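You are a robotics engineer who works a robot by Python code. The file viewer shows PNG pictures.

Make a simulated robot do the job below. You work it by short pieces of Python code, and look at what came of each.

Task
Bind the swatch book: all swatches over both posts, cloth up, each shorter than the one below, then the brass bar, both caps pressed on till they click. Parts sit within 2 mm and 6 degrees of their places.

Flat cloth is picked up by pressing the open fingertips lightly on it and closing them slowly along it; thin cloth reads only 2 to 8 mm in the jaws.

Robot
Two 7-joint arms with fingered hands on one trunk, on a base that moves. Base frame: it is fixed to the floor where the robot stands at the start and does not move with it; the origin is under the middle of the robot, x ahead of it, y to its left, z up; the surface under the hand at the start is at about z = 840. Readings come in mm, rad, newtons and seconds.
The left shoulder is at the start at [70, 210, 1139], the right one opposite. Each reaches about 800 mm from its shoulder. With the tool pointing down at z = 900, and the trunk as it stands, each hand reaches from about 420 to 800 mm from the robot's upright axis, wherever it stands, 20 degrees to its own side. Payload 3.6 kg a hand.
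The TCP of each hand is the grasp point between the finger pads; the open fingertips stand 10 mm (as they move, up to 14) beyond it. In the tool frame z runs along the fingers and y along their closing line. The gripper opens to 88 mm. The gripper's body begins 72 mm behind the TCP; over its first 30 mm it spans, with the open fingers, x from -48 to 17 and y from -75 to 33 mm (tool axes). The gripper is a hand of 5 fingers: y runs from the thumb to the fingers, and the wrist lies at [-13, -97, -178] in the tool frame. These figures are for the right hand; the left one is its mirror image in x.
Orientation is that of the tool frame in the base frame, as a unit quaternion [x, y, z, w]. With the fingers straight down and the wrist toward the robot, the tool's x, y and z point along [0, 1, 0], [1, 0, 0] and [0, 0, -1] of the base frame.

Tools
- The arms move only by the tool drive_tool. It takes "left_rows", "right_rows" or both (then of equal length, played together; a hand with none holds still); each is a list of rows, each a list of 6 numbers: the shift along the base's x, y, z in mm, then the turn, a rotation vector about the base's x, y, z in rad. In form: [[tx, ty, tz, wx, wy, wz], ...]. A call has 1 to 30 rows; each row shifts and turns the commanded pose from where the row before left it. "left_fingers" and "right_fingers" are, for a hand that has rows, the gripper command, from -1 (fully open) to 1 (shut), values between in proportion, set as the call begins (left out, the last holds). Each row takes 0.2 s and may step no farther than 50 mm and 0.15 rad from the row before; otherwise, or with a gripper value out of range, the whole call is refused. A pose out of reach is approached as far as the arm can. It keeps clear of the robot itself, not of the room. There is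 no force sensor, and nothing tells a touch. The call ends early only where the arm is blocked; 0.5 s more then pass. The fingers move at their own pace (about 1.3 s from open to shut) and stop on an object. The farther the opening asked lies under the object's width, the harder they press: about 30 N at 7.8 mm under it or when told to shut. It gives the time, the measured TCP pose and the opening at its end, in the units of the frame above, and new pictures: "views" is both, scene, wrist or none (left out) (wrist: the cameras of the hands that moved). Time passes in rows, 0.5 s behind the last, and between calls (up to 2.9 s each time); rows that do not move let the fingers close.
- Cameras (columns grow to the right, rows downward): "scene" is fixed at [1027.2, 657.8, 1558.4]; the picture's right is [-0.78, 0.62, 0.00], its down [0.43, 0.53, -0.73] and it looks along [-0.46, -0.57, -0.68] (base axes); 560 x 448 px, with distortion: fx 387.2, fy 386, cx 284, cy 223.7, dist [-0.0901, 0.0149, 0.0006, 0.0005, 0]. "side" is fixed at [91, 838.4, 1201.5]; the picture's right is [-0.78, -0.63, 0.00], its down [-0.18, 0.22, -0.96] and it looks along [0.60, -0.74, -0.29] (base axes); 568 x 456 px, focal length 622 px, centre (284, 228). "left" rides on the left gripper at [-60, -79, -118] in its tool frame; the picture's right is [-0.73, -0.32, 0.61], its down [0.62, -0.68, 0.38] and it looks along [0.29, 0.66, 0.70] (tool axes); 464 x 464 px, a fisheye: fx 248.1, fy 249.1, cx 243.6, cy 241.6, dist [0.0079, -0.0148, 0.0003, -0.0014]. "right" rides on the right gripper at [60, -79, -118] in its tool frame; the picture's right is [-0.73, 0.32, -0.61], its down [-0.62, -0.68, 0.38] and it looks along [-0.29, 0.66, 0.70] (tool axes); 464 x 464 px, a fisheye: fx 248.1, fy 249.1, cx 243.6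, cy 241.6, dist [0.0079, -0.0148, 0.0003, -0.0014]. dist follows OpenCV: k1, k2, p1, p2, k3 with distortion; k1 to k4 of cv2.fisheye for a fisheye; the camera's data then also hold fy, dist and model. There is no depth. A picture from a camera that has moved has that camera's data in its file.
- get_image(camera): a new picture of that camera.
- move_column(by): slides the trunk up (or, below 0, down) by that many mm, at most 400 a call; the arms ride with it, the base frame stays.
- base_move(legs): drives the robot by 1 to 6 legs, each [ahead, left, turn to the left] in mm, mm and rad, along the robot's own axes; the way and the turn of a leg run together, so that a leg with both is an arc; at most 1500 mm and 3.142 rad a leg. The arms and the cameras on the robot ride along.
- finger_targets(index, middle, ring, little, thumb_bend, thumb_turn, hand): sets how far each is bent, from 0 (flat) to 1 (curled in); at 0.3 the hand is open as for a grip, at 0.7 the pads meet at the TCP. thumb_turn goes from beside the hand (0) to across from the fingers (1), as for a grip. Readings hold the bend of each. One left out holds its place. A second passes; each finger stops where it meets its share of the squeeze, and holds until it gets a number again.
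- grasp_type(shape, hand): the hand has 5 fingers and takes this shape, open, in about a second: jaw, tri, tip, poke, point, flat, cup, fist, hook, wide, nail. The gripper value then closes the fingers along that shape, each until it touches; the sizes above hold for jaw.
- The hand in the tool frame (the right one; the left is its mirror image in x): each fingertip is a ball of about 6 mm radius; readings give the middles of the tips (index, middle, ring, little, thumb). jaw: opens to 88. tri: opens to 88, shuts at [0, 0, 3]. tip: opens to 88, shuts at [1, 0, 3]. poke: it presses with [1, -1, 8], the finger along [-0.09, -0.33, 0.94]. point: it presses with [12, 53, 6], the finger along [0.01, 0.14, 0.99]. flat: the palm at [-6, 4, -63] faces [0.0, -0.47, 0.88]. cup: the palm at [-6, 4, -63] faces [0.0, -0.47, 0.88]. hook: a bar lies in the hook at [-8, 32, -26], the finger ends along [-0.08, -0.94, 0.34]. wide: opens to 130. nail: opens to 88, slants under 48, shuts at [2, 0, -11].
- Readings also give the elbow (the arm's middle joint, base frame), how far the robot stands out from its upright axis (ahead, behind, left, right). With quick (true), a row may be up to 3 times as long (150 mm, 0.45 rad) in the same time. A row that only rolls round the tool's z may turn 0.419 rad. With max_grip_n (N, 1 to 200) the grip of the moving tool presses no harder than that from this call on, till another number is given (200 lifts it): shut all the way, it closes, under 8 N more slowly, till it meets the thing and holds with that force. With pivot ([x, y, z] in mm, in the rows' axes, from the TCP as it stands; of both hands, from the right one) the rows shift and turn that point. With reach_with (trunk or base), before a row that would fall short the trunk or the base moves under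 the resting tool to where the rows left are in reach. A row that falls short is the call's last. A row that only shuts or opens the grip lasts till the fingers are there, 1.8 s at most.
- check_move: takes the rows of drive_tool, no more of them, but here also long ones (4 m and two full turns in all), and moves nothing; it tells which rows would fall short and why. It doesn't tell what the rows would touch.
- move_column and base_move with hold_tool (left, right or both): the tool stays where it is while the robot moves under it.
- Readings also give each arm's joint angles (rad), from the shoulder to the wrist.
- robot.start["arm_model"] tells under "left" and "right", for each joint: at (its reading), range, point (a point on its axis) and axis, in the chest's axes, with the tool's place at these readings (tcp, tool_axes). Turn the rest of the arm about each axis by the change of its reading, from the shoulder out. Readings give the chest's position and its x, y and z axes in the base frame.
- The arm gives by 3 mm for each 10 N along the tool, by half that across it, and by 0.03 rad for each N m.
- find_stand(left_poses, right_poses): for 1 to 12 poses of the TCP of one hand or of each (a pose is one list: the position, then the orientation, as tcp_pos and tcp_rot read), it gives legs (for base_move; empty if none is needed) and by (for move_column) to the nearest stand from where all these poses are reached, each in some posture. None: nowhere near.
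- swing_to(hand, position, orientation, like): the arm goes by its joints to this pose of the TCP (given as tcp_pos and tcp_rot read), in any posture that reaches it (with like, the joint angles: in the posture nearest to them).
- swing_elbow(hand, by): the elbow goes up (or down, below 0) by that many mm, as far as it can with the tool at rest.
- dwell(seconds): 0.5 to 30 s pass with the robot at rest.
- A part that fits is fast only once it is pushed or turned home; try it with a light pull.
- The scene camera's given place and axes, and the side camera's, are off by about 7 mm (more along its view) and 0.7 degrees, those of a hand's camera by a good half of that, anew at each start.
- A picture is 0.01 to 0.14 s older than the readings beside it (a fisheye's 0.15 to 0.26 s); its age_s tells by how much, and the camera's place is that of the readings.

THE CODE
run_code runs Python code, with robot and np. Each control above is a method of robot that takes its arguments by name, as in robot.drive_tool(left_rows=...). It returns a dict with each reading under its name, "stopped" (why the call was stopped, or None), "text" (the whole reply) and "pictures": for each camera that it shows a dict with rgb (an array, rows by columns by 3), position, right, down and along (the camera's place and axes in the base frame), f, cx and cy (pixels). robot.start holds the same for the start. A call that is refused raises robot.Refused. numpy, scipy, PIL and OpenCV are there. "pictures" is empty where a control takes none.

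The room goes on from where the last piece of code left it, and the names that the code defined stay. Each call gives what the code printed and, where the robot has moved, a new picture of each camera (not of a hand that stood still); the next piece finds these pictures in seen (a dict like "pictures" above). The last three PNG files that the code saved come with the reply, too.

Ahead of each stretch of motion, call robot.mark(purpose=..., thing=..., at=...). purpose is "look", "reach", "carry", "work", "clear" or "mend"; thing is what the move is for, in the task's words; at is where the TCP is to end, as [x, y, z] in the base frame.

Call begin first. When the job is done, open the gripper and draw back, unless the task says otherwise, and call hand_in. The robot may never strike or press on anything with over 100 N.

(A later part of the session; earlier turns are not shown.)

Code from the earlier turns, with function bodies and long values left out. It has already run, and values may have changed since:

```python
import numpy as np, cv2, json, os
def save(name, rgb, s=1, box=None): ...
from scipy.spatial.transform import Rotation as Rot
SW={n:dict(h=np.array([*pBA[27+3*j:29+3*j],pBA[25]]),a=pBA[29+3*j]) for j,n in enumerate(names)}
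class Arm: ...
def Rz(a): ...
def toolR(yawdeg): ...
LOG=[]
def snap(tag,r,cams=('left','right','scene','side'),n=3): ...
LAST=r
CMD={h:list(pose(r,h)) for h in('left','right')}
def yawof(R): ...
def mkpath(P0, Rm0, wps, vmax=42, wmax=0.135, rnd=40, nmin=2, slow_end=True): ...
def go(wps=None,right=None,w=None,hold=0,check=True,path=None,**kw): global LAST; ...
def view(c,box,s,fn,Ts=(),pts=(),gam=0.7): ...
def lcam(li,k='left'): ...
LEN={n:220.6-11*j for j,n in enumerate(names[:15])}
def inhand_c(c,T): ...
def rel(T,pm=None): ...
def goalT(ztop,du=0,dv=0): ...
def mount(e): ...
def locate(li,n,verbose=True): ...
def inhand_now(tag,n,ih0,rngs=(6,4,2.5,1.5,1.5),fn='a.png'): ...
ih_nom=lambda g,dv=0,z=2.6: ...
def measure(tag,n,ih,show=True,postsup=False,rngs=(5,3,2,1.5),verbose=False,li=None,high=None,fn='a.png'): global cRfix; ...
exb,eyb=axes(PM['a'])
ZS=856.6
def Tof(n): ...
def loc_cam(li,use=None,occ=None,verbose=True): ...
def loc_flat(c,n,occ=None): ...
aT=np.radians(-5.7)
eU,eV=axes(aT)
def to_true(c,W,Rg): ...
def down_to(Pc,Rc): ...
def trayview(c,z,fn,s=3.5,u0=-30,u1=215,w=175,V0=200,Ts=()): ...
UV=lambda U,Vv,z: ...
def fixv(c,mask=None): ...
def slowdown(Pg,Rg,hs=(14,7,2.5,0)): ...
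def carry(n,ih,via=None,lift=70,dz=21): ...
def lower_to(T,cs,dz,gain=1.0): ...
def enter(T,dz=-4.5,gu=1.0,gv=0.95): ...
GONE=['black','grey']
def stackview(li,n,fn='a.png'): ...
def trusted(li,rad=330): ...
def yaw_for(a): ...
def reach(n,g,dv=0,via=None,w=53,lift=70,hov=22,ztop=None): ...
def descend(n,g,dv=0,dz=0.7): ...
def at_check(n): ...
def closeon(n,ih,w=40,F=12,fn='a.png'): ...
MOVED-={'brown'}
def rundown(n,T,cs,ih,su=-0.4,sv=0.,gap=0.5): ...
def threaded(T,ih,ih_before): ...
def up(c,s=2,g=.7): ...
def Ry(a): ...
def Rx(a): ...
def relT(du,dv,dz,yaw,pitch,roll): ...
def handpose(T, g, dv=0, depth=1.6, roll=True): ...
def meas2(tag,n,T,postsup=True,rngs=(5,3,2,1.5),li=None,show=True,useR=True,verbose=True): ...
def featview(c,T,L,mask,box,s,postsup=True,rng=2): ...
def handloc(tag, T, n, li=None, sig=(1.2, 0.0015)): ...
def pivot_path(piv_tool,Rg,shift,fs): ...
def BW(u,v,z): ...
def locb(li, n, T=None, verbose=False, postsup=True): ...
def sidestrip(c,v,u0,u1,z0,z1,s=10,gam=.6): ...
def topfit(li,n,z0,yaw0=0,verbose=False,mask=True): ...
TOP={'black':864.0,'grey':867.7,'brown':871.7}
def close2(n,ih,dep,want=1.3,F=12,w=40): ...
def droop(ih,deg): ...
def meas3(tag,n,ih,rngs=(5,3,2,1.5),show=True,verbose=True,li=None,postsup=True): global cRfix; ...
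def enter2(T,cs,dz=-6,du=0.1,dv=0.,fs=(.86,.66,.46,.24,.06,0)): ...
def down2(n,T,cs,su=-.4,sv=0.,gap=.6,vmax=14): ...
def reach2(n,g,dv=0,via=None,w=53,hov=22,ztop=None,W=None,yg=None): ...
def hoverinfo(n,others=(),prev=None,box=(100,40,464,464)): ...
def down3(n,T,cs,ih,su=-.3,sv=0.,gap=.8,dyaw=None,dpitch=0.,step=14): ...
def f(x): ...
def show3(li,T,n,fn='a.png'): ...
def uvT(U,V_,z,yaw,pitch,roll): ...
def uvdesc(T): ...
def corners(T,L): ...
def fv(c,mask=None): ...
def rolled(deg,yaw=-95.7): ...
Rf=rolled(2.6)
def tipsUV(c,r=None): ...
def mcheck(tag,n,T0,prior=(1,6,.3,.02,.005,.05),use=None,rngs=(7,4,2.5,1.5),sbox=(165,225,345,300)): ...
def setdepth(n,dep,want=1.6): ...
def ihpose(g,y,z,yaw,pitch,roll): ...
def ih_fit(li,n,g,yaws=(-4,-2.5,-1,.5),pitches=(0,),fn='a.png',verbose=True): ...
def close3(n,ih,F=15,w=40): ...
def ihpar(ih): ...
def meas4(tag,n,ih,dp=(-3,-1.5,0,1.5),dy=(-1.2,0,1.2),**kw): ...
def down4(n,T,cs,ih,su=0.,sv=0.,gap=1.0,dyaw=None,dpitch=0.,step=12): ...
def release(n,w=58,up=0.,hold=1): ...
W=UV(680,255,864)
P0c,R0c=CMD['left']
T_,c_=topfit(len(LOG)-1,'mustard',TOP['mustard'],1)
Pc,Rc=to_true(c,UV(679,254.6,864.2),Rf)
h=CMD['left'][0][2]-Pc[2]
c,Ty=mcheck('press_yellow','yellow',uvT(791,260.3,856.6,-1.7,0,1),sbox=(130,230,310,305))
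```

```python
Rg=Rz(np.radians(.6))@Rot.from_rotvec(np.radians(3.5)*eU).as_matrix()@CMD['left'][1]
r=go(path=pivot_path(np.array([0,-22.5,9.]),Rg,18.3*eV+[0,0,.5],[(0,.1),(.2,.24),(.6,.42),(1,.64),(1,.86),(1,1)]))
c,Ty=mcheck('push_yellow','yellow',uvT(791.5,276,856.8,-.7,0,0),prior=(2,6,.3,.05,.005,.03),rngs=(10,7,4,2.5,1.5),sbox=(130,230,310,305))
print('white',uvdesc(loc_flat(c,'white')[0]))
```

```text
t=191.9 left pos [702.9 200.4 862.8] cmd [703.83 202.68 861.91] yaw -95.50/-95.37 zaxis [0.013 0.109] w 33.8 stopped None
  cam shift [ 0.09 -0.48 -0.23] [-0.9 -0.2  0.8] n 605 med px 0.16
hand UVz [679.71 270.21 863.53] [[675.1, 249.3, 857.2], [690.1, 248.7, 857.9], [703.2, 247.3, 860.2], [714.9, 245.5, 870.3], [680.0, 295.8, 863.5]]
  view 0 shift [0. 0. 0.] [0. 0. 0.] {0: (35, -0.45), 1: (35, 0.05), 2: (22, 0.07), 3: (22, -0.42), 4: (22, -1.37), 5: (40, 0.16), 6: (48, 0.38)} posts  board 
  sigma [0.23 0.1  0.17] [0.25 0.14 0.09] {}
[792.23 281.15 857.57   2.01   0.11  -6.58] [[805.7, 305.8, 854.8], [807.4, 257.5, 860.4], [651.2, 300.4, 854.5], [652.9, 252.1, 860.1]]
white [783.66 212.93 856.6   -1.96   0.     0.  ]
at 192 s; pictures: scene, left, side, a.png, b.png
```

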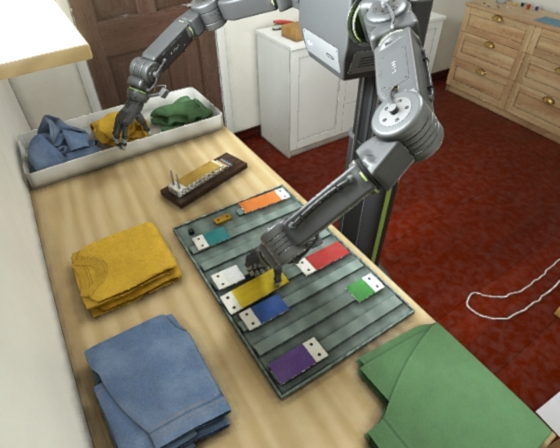

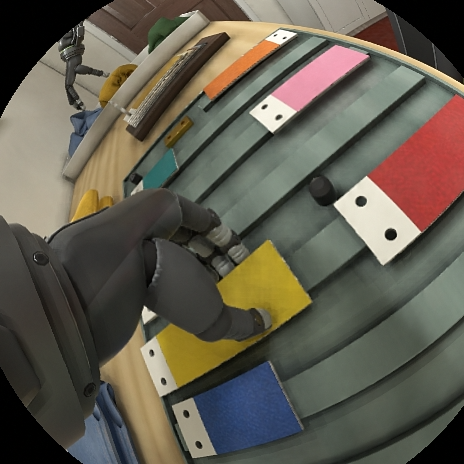

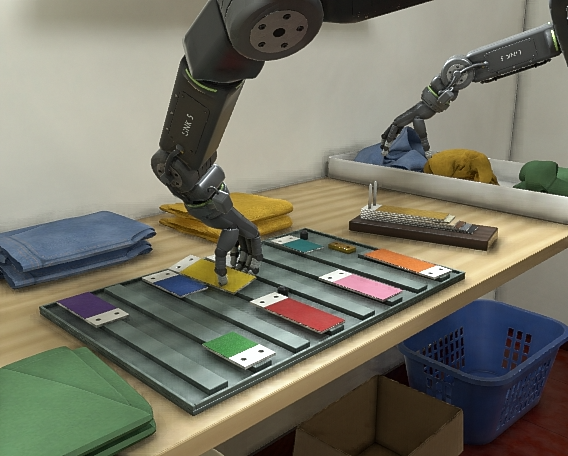

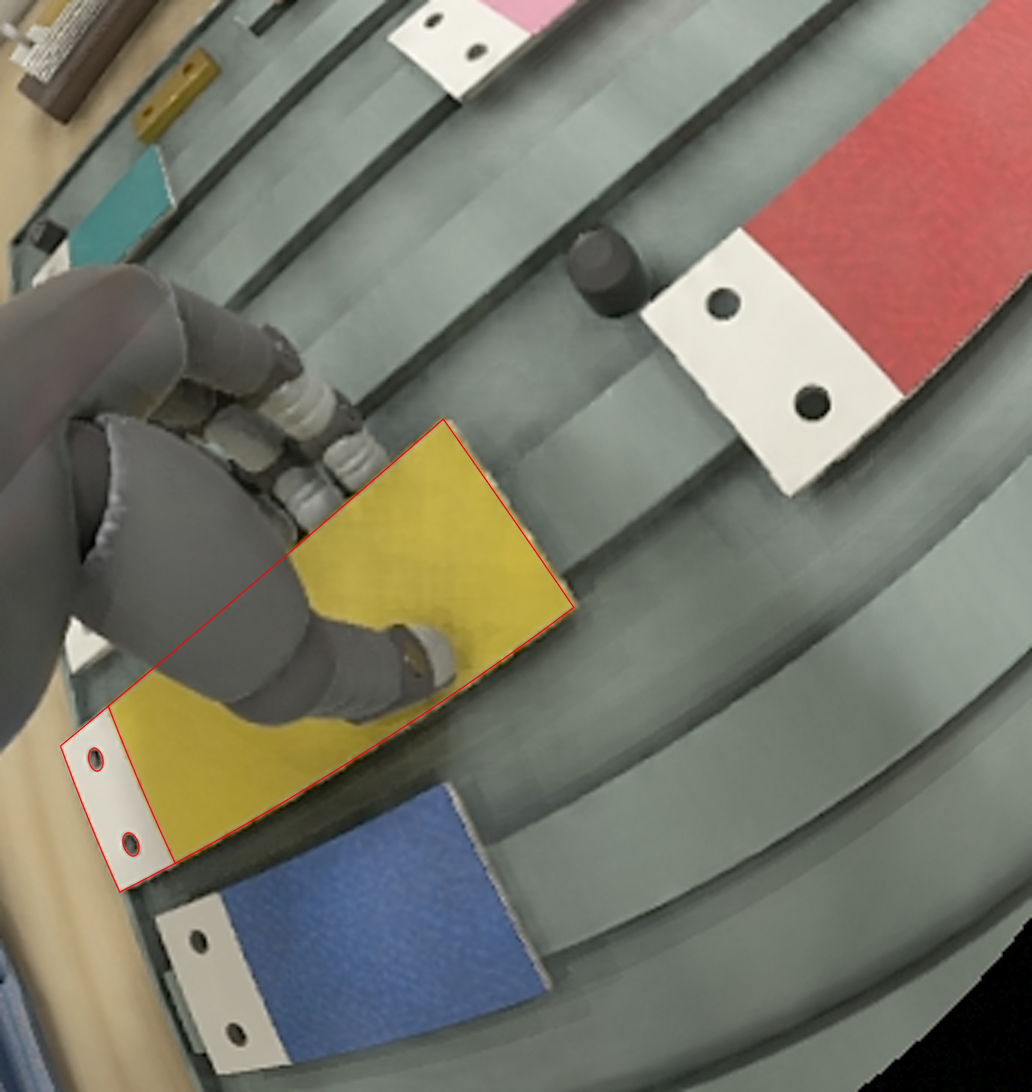

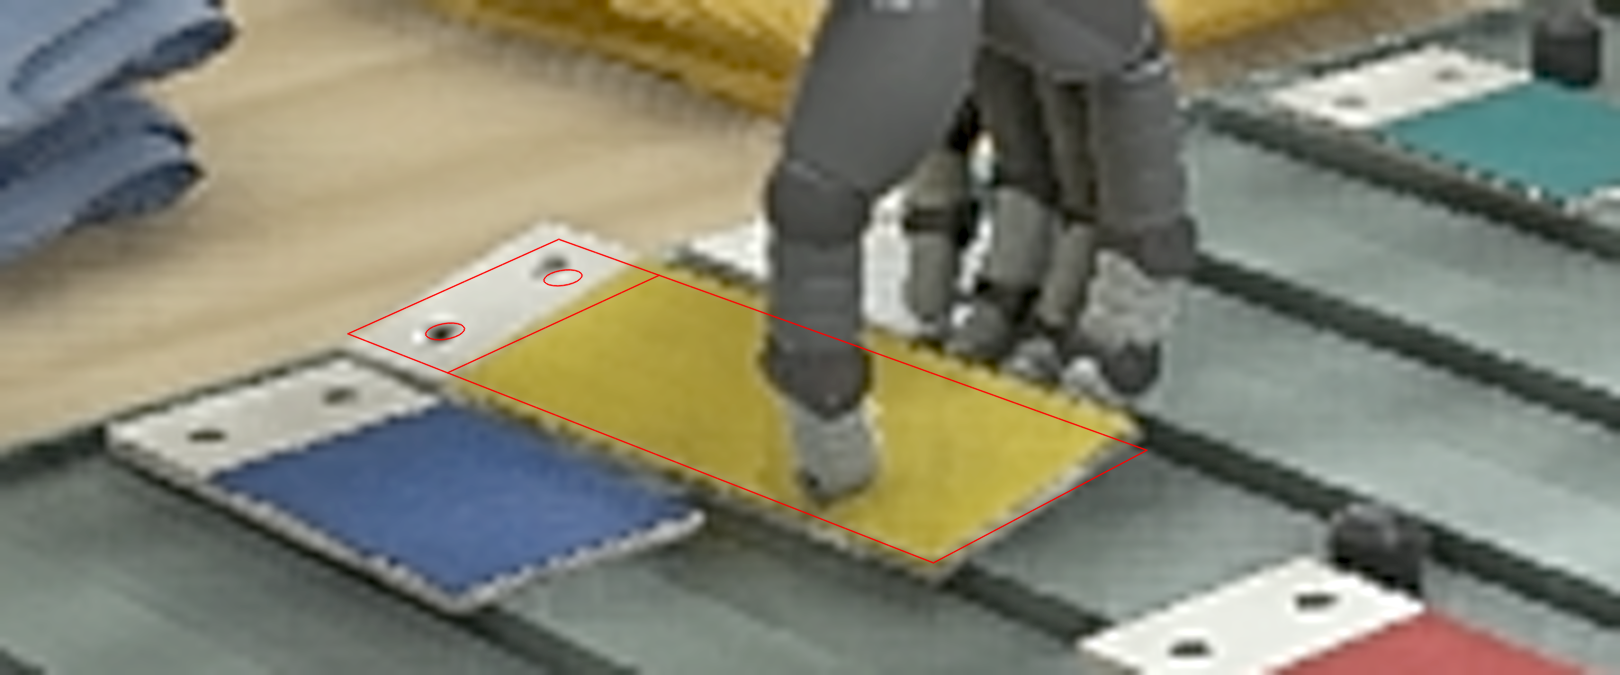

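```python
P0c,R0c=CMD['left']; Wt=UV(679.5,277.8,867.5)
robot.mark(purpose='reach',thing='yellow swatch',at=[float(v) for v in UV(766,278,858)])
r=go(path=[(P0c+[0,0,3],R0c)]+mkpath(P0c+[0,0,3],R0c,[(P0c+[0,0,8]+3*eV,rolled(4)),(Wt,-95.2)],vmax=8,wmax=.05,rnd=3),w=50)
SW['yellow']=dict(h=UV(792.2,281,856.6),a=aT+np.radians(2))
c,Ty=mcheck('hover_yellow2','yellow',uvT(792.2,281,856.6,2,0,0),prior=(2,6,.1,.005,.002,.03),rngs=(7,4,2.5,1.5),sbox=(130,230,310,305))
```

```text
t=193.3 left pos [704.  205.5 868.7] cmd [703.73 208.94 867.5 ] yaw -95.04/-95.20 zaxis [ 0. -0.] w 50.8 stopped None
  cam shift [ 0.33  0.51 -0.42] [-1.  -1.3 -1.5] n 588 med px 0.14
hand UVz [679.15 276.6  868.77] [[674.7, 246.2, 865.4], [688.6, 245.8, 866.2], [703.6, 245.8, 867.5], [715.2, 243.1, 879.3], [679.0, 308.6, 865.4]]
  view 0 shift [0. 0. 0.] [0. 0. 0.] {0: (29, 0.11), 1: (33, 0.08), 2: (22, 0.07), 3: (22, -0.32), 4: (22, -0.68), 5: (40, 0.24), 6: (44, 0.29)} posts  board 
  sigma [0.13 0.1  0.09] [0.16 0.09 0.09] {}
[791.72 282.45 856.63   2.52   0.12   0.34] [[805.0, 307.4, 856.8], [807.1, 258.8, 856.5], [650.5, 300.6, 856.5], [652.7, 252.0, 856.2]]
at 193 s; pictures: scene, left, side, a.png, b.png
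```

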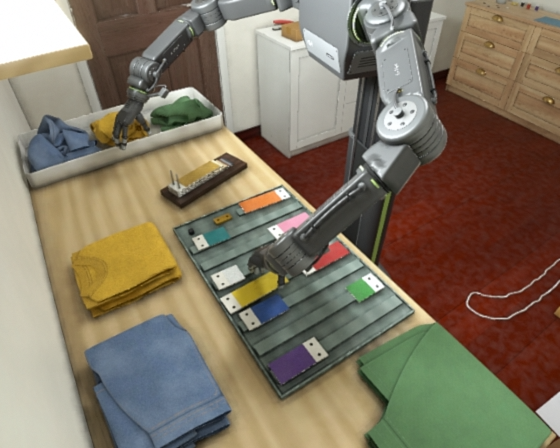

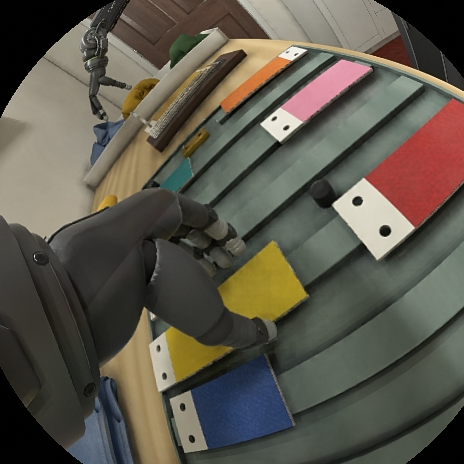

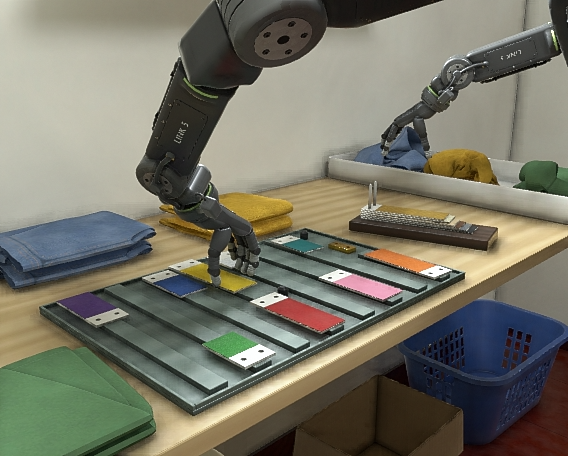

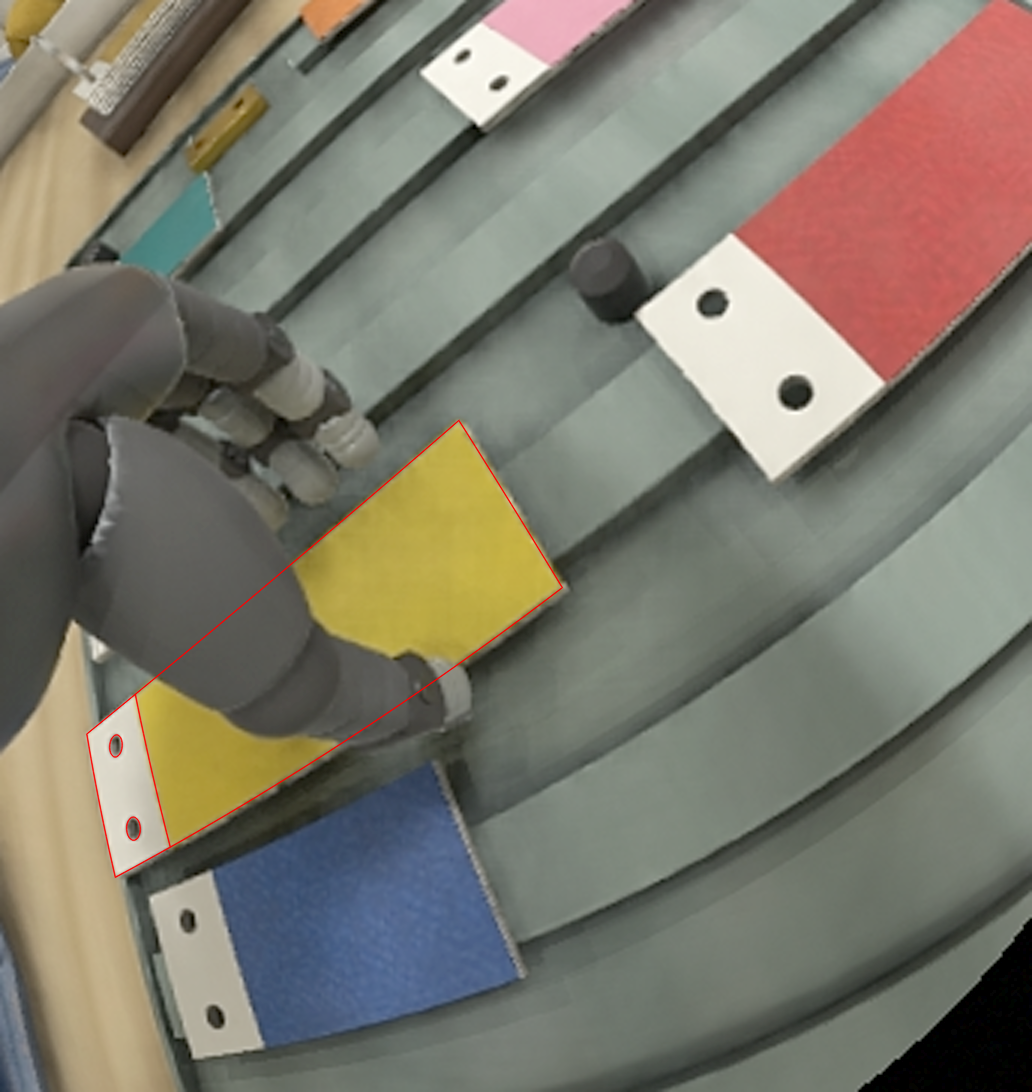

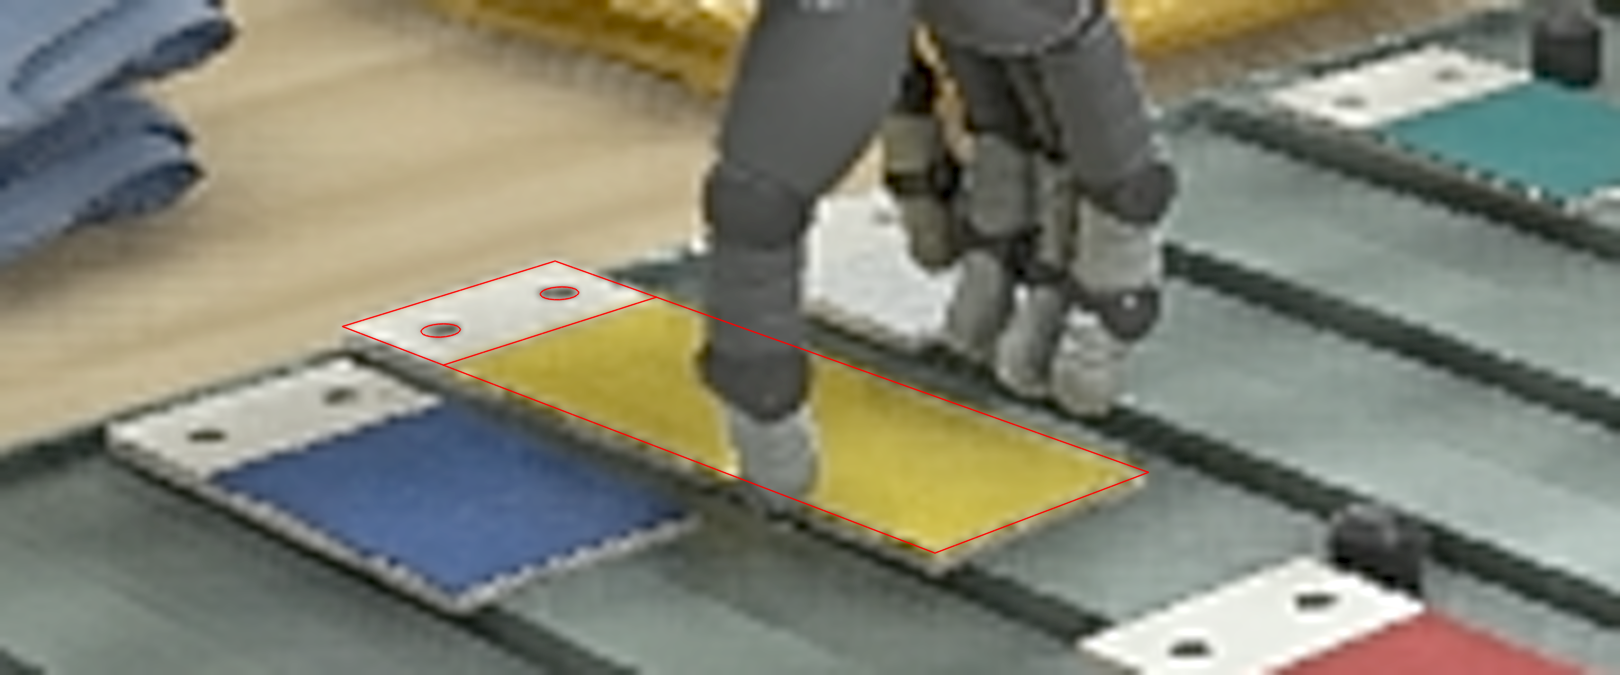

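```python
SW['yellow']=dict(h=UV(791.7,282.45,856.6),a=aT+np.radians(2.5))
Pc,Rc=to_true(c,UV(680,277.1,858.3),toolR(-95.2)); h=CMD['left'][0][2]-Pc[2]
r=go(path=[(Pc+[0,0,h*f],Rc) for f in (.62,.26,0)])
c,Ty=mcheck('at_yellow','yellow',Tof('yellow'),prior=(2,3,.1,.005,.002,.03),rngs=(4,2.5,1.5),sbox=(130,230,310,305))
```

```text
t=194.2 left pos [705.6 208.4 857.8] cmd [704.63 209.35 857.03] yaw -95.50/-95.41 zaxis [ 0.002 -0.   ] w 50.8 stopped None
  cam shift [0.64 0.87 0.05] [-2.8 -1.1  0.1] n 588 med px 0.16
hand UVz [680.49 277.88 859.02] [[675.8, 247.5, 855.7], [689.7, 247.0, 856.5], [704.7, 246.9, 857.8], [716.2, 244.2, 869.6], [680.6, 309.9, 855.5]]
  view 0 shift [0. 0. 0.] [0. 0. 0.] {0: (27, 0.16), 1: (20, 0.17), 2: (22, 0.05), 3: (22, -0.35), 4: (22, -0.64), 5: (40, 0.15), 6: (39, 0.18)} posts  board 
  sigma [0.13 0.1  0.09] [0.16 0.1  0.09] {}
[791.62 282.52 856.63   2.59   0.1    0.27] [[804.9, 307.5, 856.8], [807.1, 258.8, 856.5], [650.4, 300.5, 856.5], [652.6, 251.9, 856.3]]
at 194 s; pictures: scene, left, side, a.png, b.png
```

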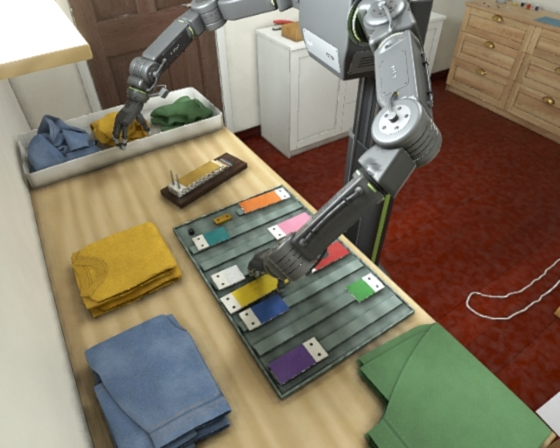

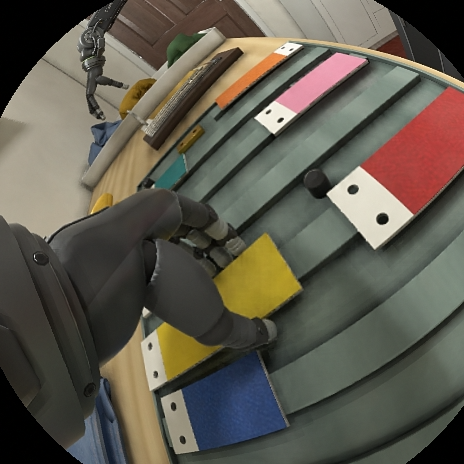

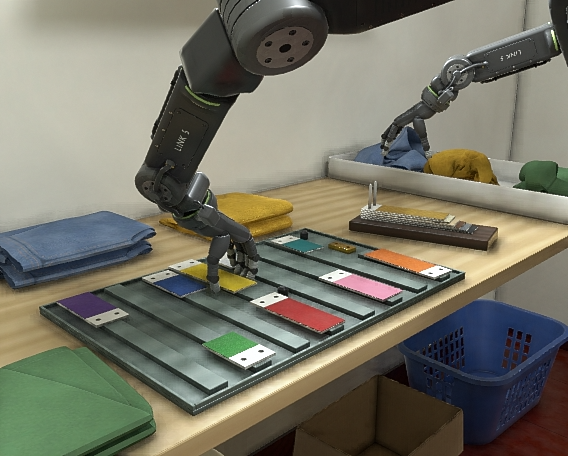

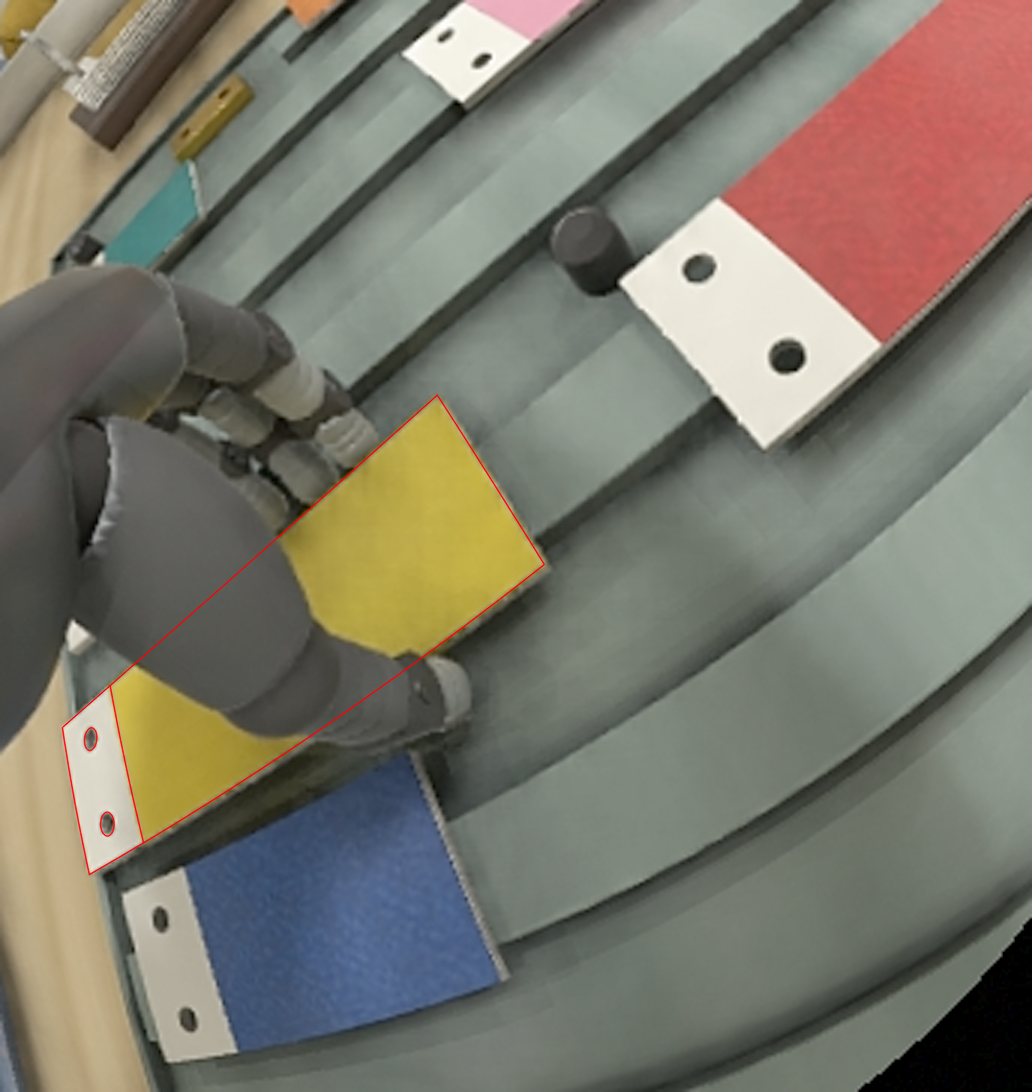

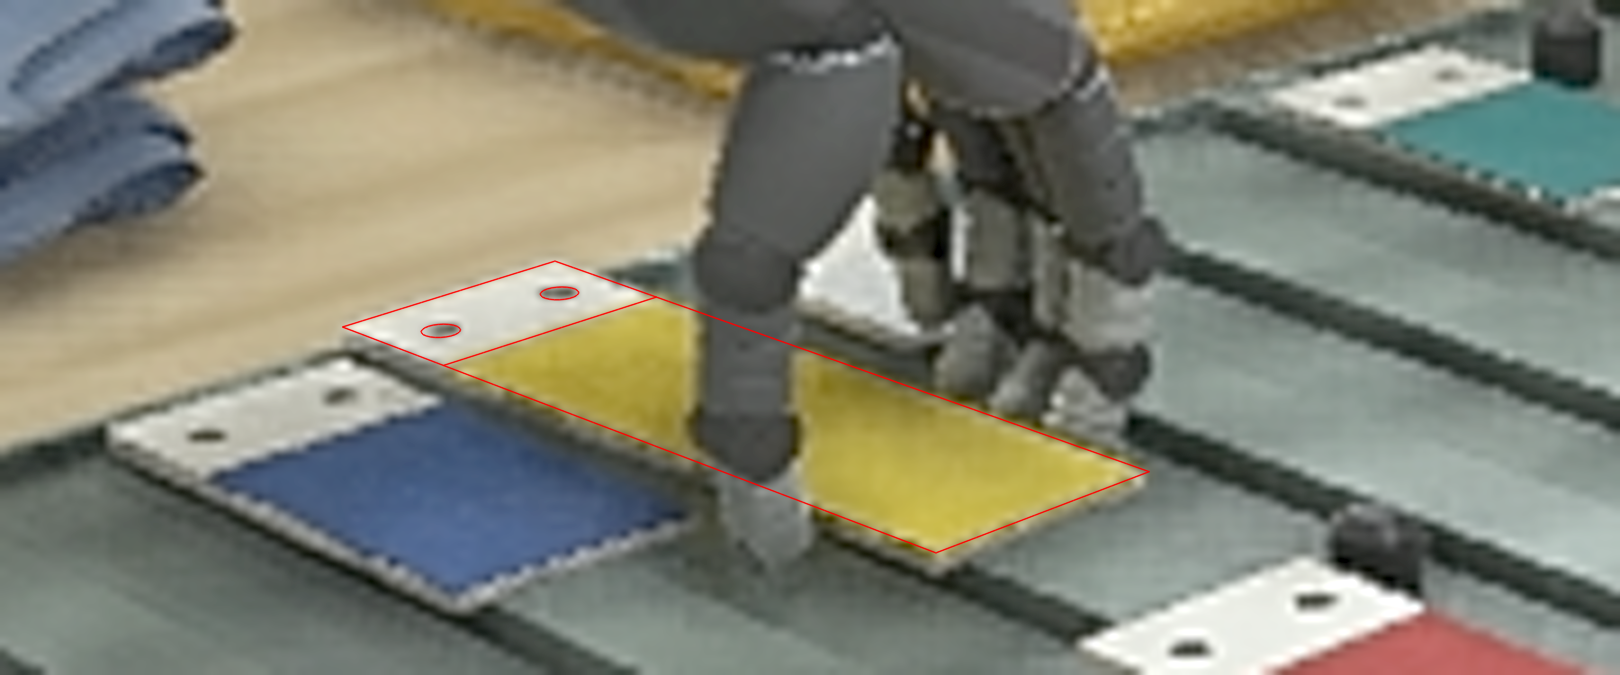

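```python
P0c,R0c=CMD['left']
r=go(path=[(P0c+eU*84*f-eV*.7*min(1,f*15)-[0,0,.3*f],R0c) for f in (.05,.15,.3,.47,.64,.8,.93,1)])
c,Ty=mcheck('at_yellow2','yellow',uvT(792.5,281,856.6,1.7,0,0),prior=(3,3,.1,.005,.002,.03),rngs=(6,4,2.5,1.5),sbox=(130,230,310,305),use=['red','pink','teal'])
IH=inhand_c(c,Ty); print('inhand',IH[1].round(2),ihpar(IH).round(2))
for m in('white','blue'): print(m,uvdesc(loc_flat(c,m)[0]))
```

```text
t=196.6 left pos [790.5 198.3 857.4] cmd [788.14 200.31 856.73] yaw -95.50/-95.41 zaxis [ 0.002 -0.   ] w 51.2 stopped None
  cam shift [ 0.46  0.73 -0.31] [-0.5  0.4 -0. ] n 273 med px 0.12
hand UVz [766.76 278.09 857.98] [[762.1, 247.8, 854.7], [776.0, 247.2, 855.5], [791.0, 247.1, 856.8], [802.5, 244.4, 868.6], [766.8, 310.1, 854.5]]
  view 0 shift [0. 0. 0.] [0. 0. 0.] {0: (42, 0.21), 1: (39, 0.06), 3: (12, -0.6), 4: (22, -0.07), 6: (43, 0.11)} posts  board 
  sigma [0.12 0.15 0.09] [0.16 0.09 0.11] {}
[793.17 279.82 856.66   2.98  -0.05   0.72] [[806.2, 304.9, 857.0], [808.8, 256.2, 856.3], [651.8, 296.8, 857.1], [654.4, 248.2, 856.5]]
inhand [26.42 -1.63  1.3 ] [-2.75  0.02 -0.87]
white [783.67 212.3  856.6    1.11   0.     0.  ]
blue [777.02 341.64 856.57   0.37   0.     0.  ]
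at 197 s; pictures: scene, left, side, a.png, b.png
```

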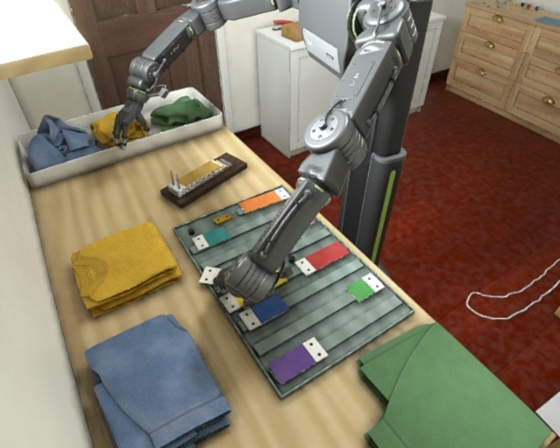

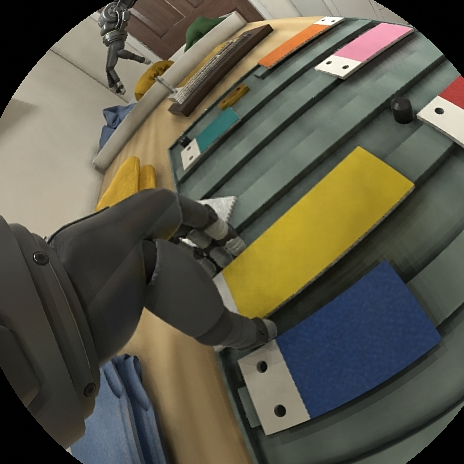

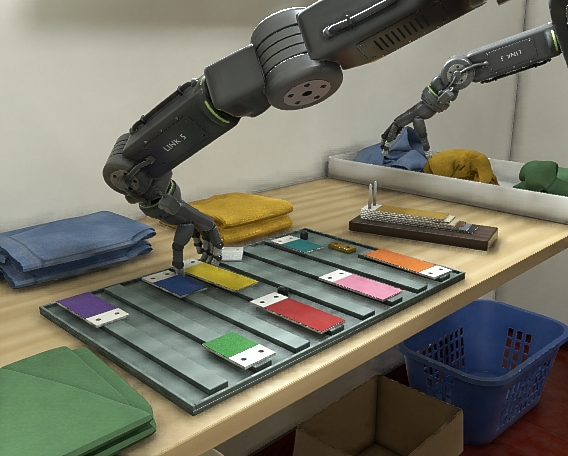

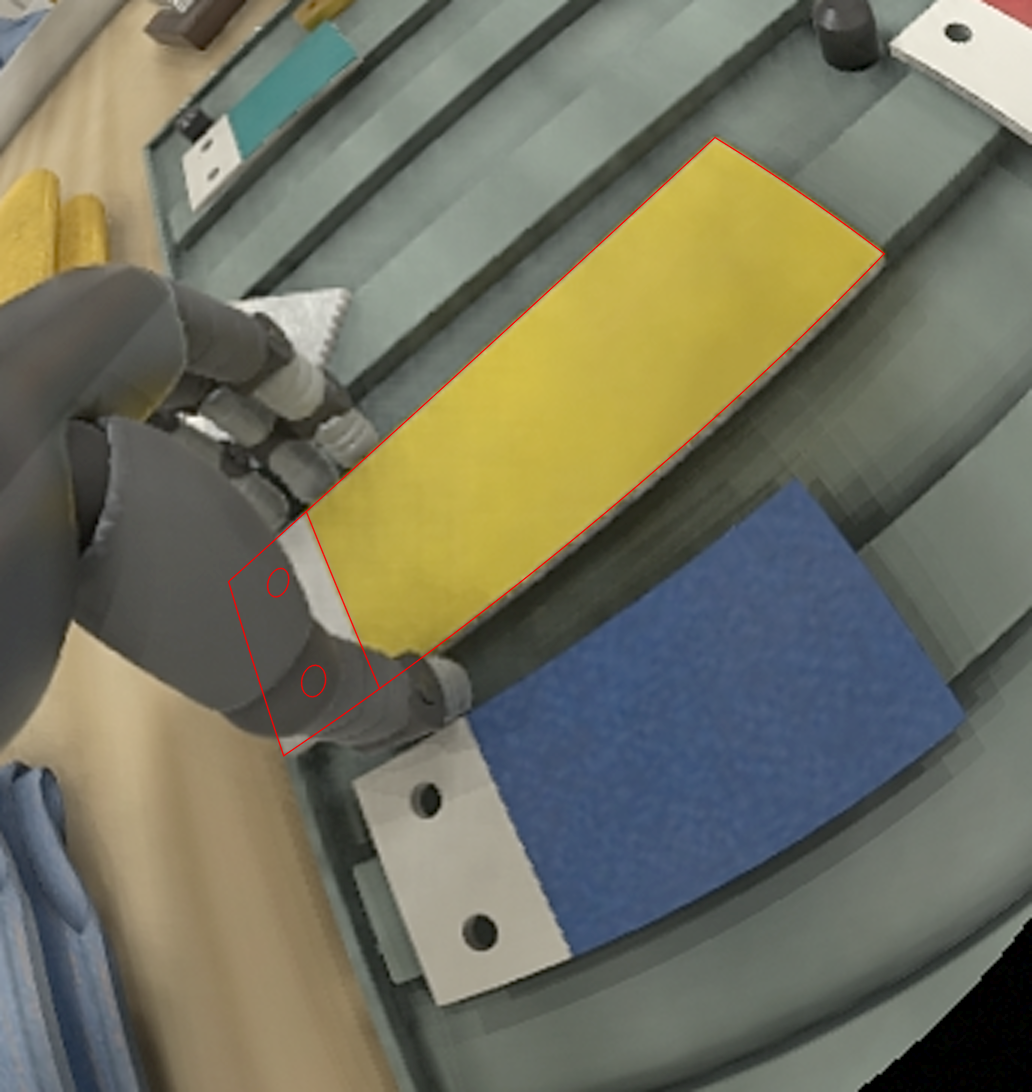

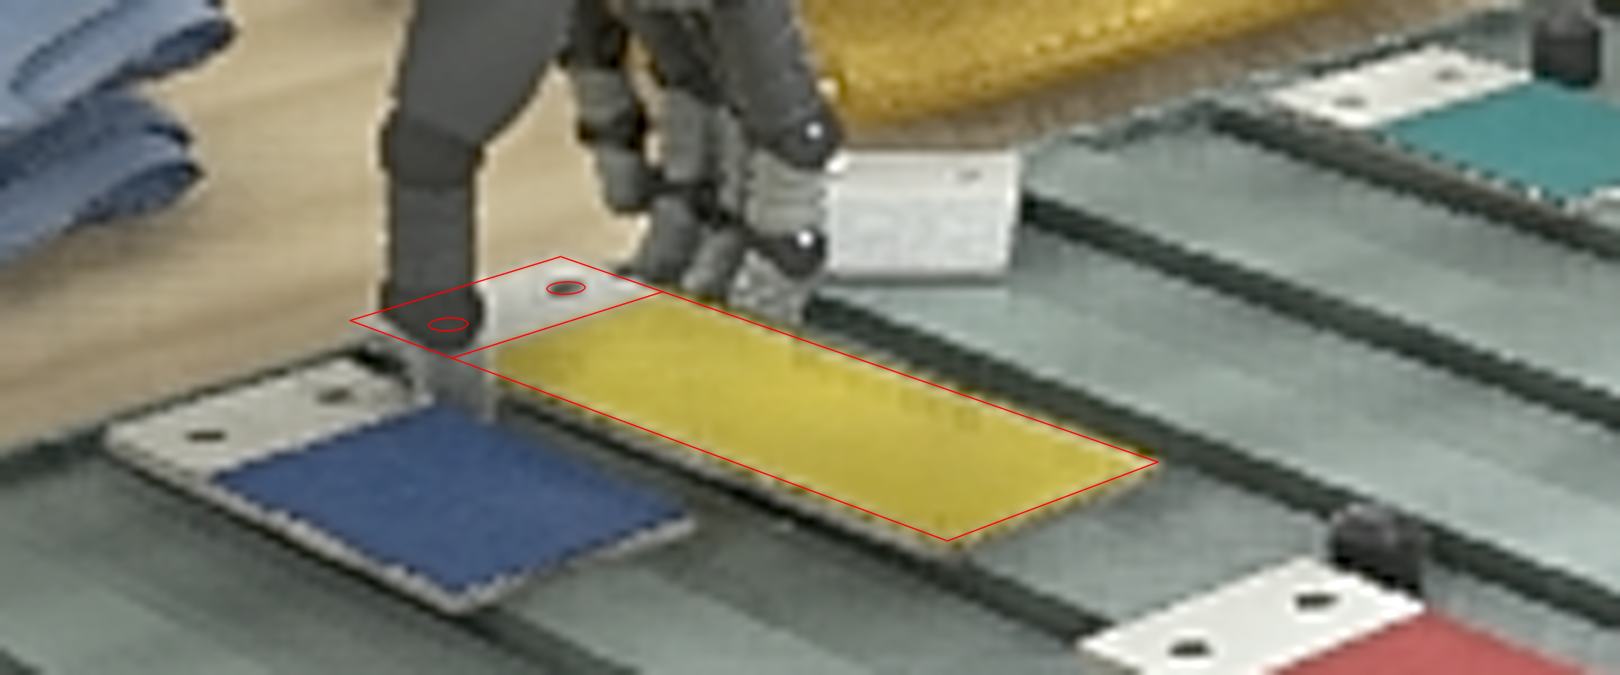

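```python
snap('white_pushed',LAST,('scene','side','left'),n=5); li=len(LOG)-1
save('a.png',view(lcam(li,'scene'),(175,240,265,320),12,None))
trayview(lcam(li,'scene'),ZS,'b.png',s=6,u0=100,u1=260,w=90,V0=220);
```

```text
at 197 s; pictures: a.png, b.png
```

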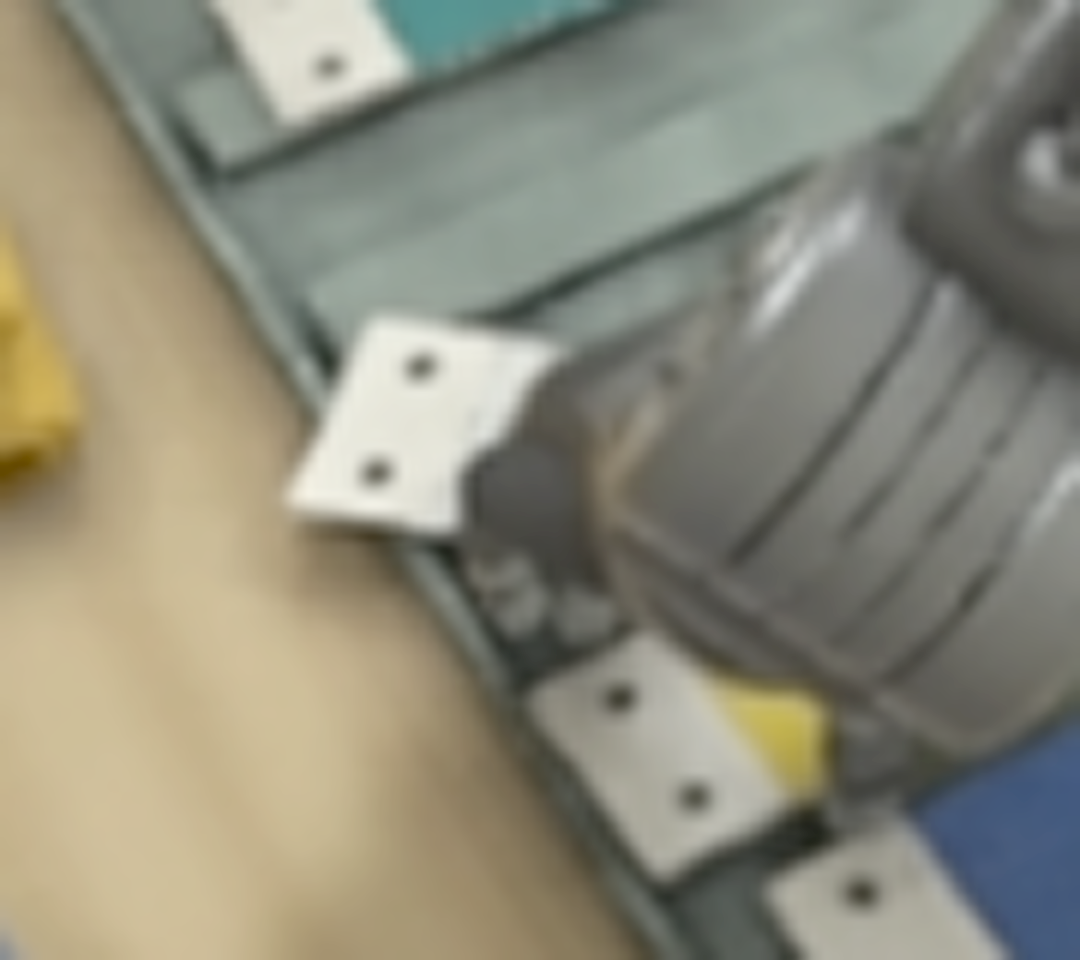

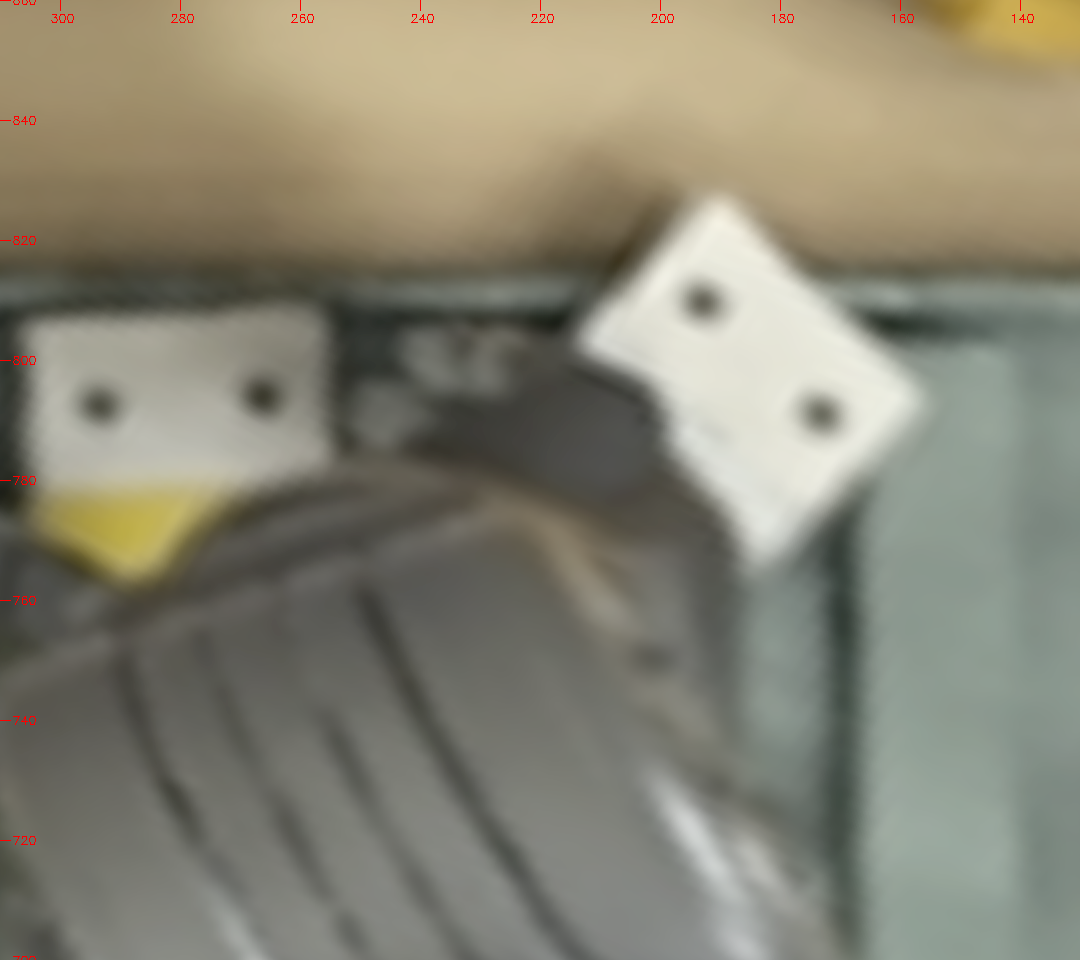

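```python
MOVED.add('white'); SW['white']=dict(h=UV(801,183,856.6),a=aT+np.radians(-47))
IH=close3('yellow',IH)
```

```text
t=198.0 left pos [790.7 198.3 857.4] cmd [788.14 200.31 856.73] yaw -95.50/-95.41 zaxis [ 0.002 -0.   ] w 41.4 stopped None
[[-4.6, 26.6, 3.4], [10.7, 27.1, 2.5], [23.1, 26.1, -0.5], [35.2, 23.3, -10.3], [-1.3, -28.7, 3.1]]
score 109 inhand [26.47 -2.03  0.67] yaw,pitch,roll [-4.38  0.19 -1.65] at grip y,z [-0.    0.59] w 41.4
at 198 s; pictures: scene, left, side, a.png
```

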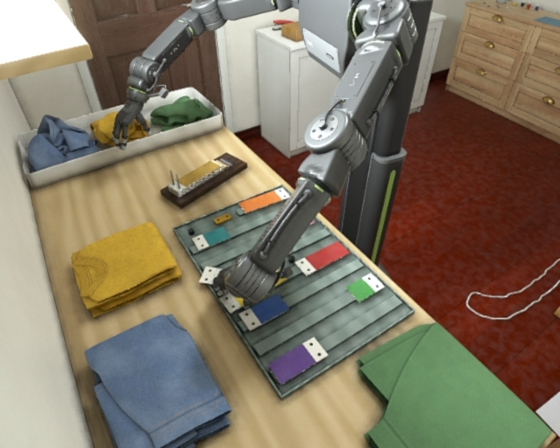

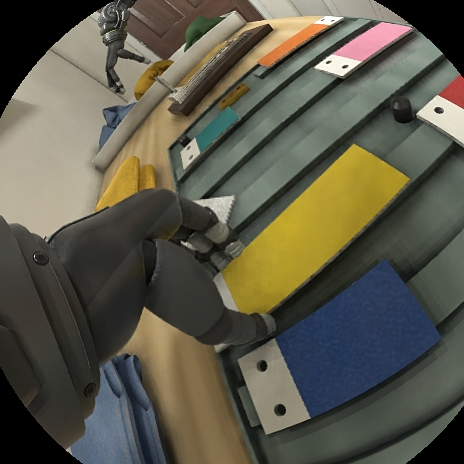

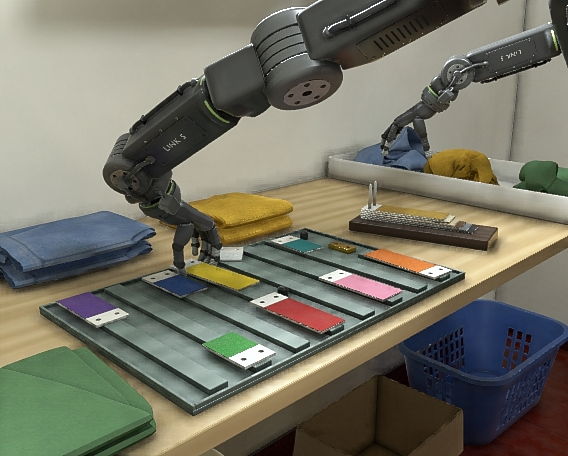

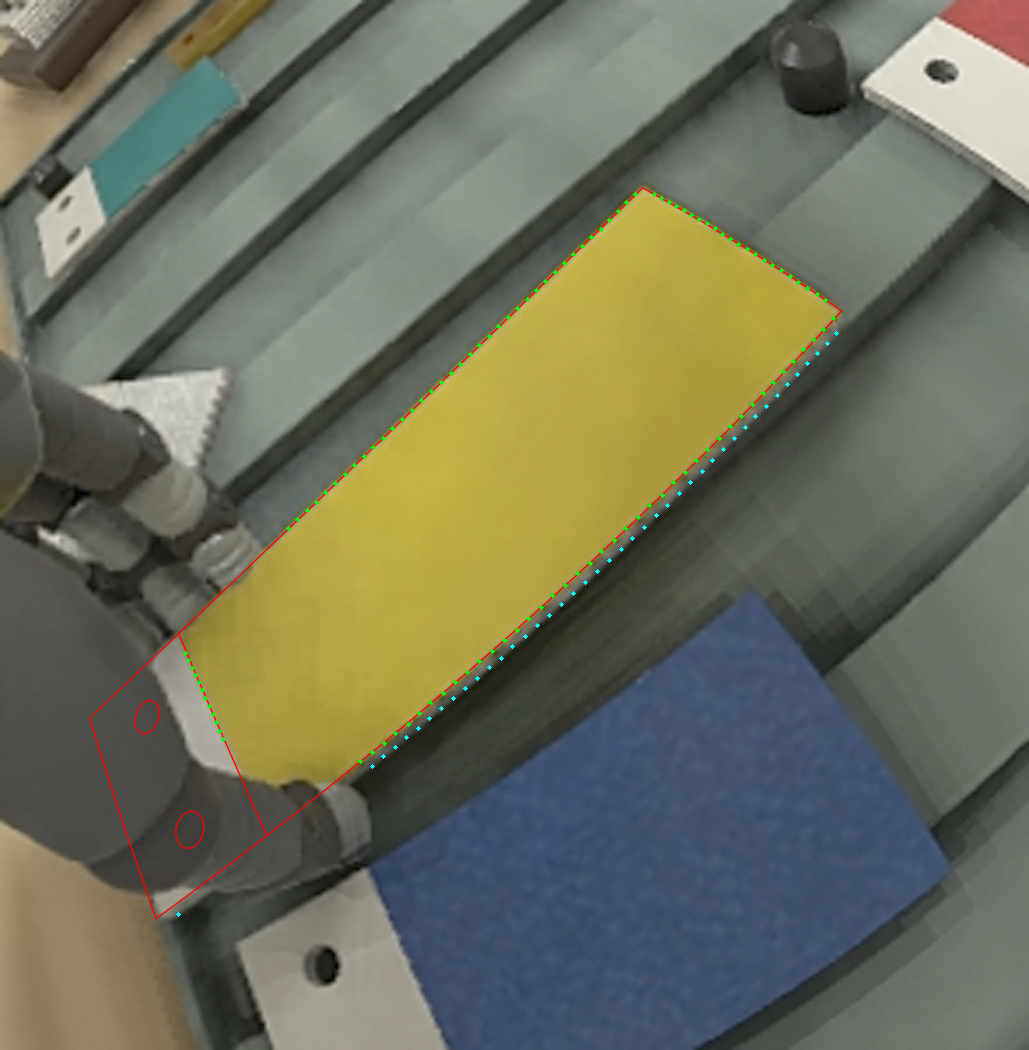

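```python
y_,p_,r_=ihpar(IH); IHd=ihpose(IH[1][0]+.3,0,.8,y_+.8,p_-1.0,-r_+.3)
r=carry('yellow',IHd,dz=10.5)
T,cs,IH=meas4('high','yellow',IHd)
```

```text
t=202.6 left pos [ 699.7 -226.   946.5] cmd [ 699.41 -224.88  944.9 ] yaw -83.33/-83.22 zaxis [-0.008 -0.038] w 42.1 stopped None
score 100 inhand [26.5  -1.89  0.43] yaw,pitch,roll [-3.37 -1.25 -1.65] at grip y,z [-0.33  1.01] w 42.1
  view 0 shift [-0.51  0.55 -0.37] [-0.4  0.9  1.3] {0: (41, -0.16), 1: (39, -0.0), 3: (12, -0.05), 4: (22, -0.02), 6: (39, 0.15)} posts  board (51, 0.17)
  view 1 shift [-0.    0.04  0.03] [ 0.  0. -0.] {1: (3, -0.1), 7: (1, -0.24)} posts (7, 0.26) board 
  sigma [0.34 0.36 0.43] [0.23 0.32 0.24] {}
high rel [-0.71 -0.34 12.38 -0.26  0.5  -0.45] | track uvz [ 0.18 -1.82  1.7 ] [-2.3 -1.7  2. ] | inhand [26.51 -1.87  0.47] [-3.36 -1.23 -1.65] at grip y,z [-0.31  1.04] w 42.1
at 203 s; pictures: scene, left, side, a.png
```

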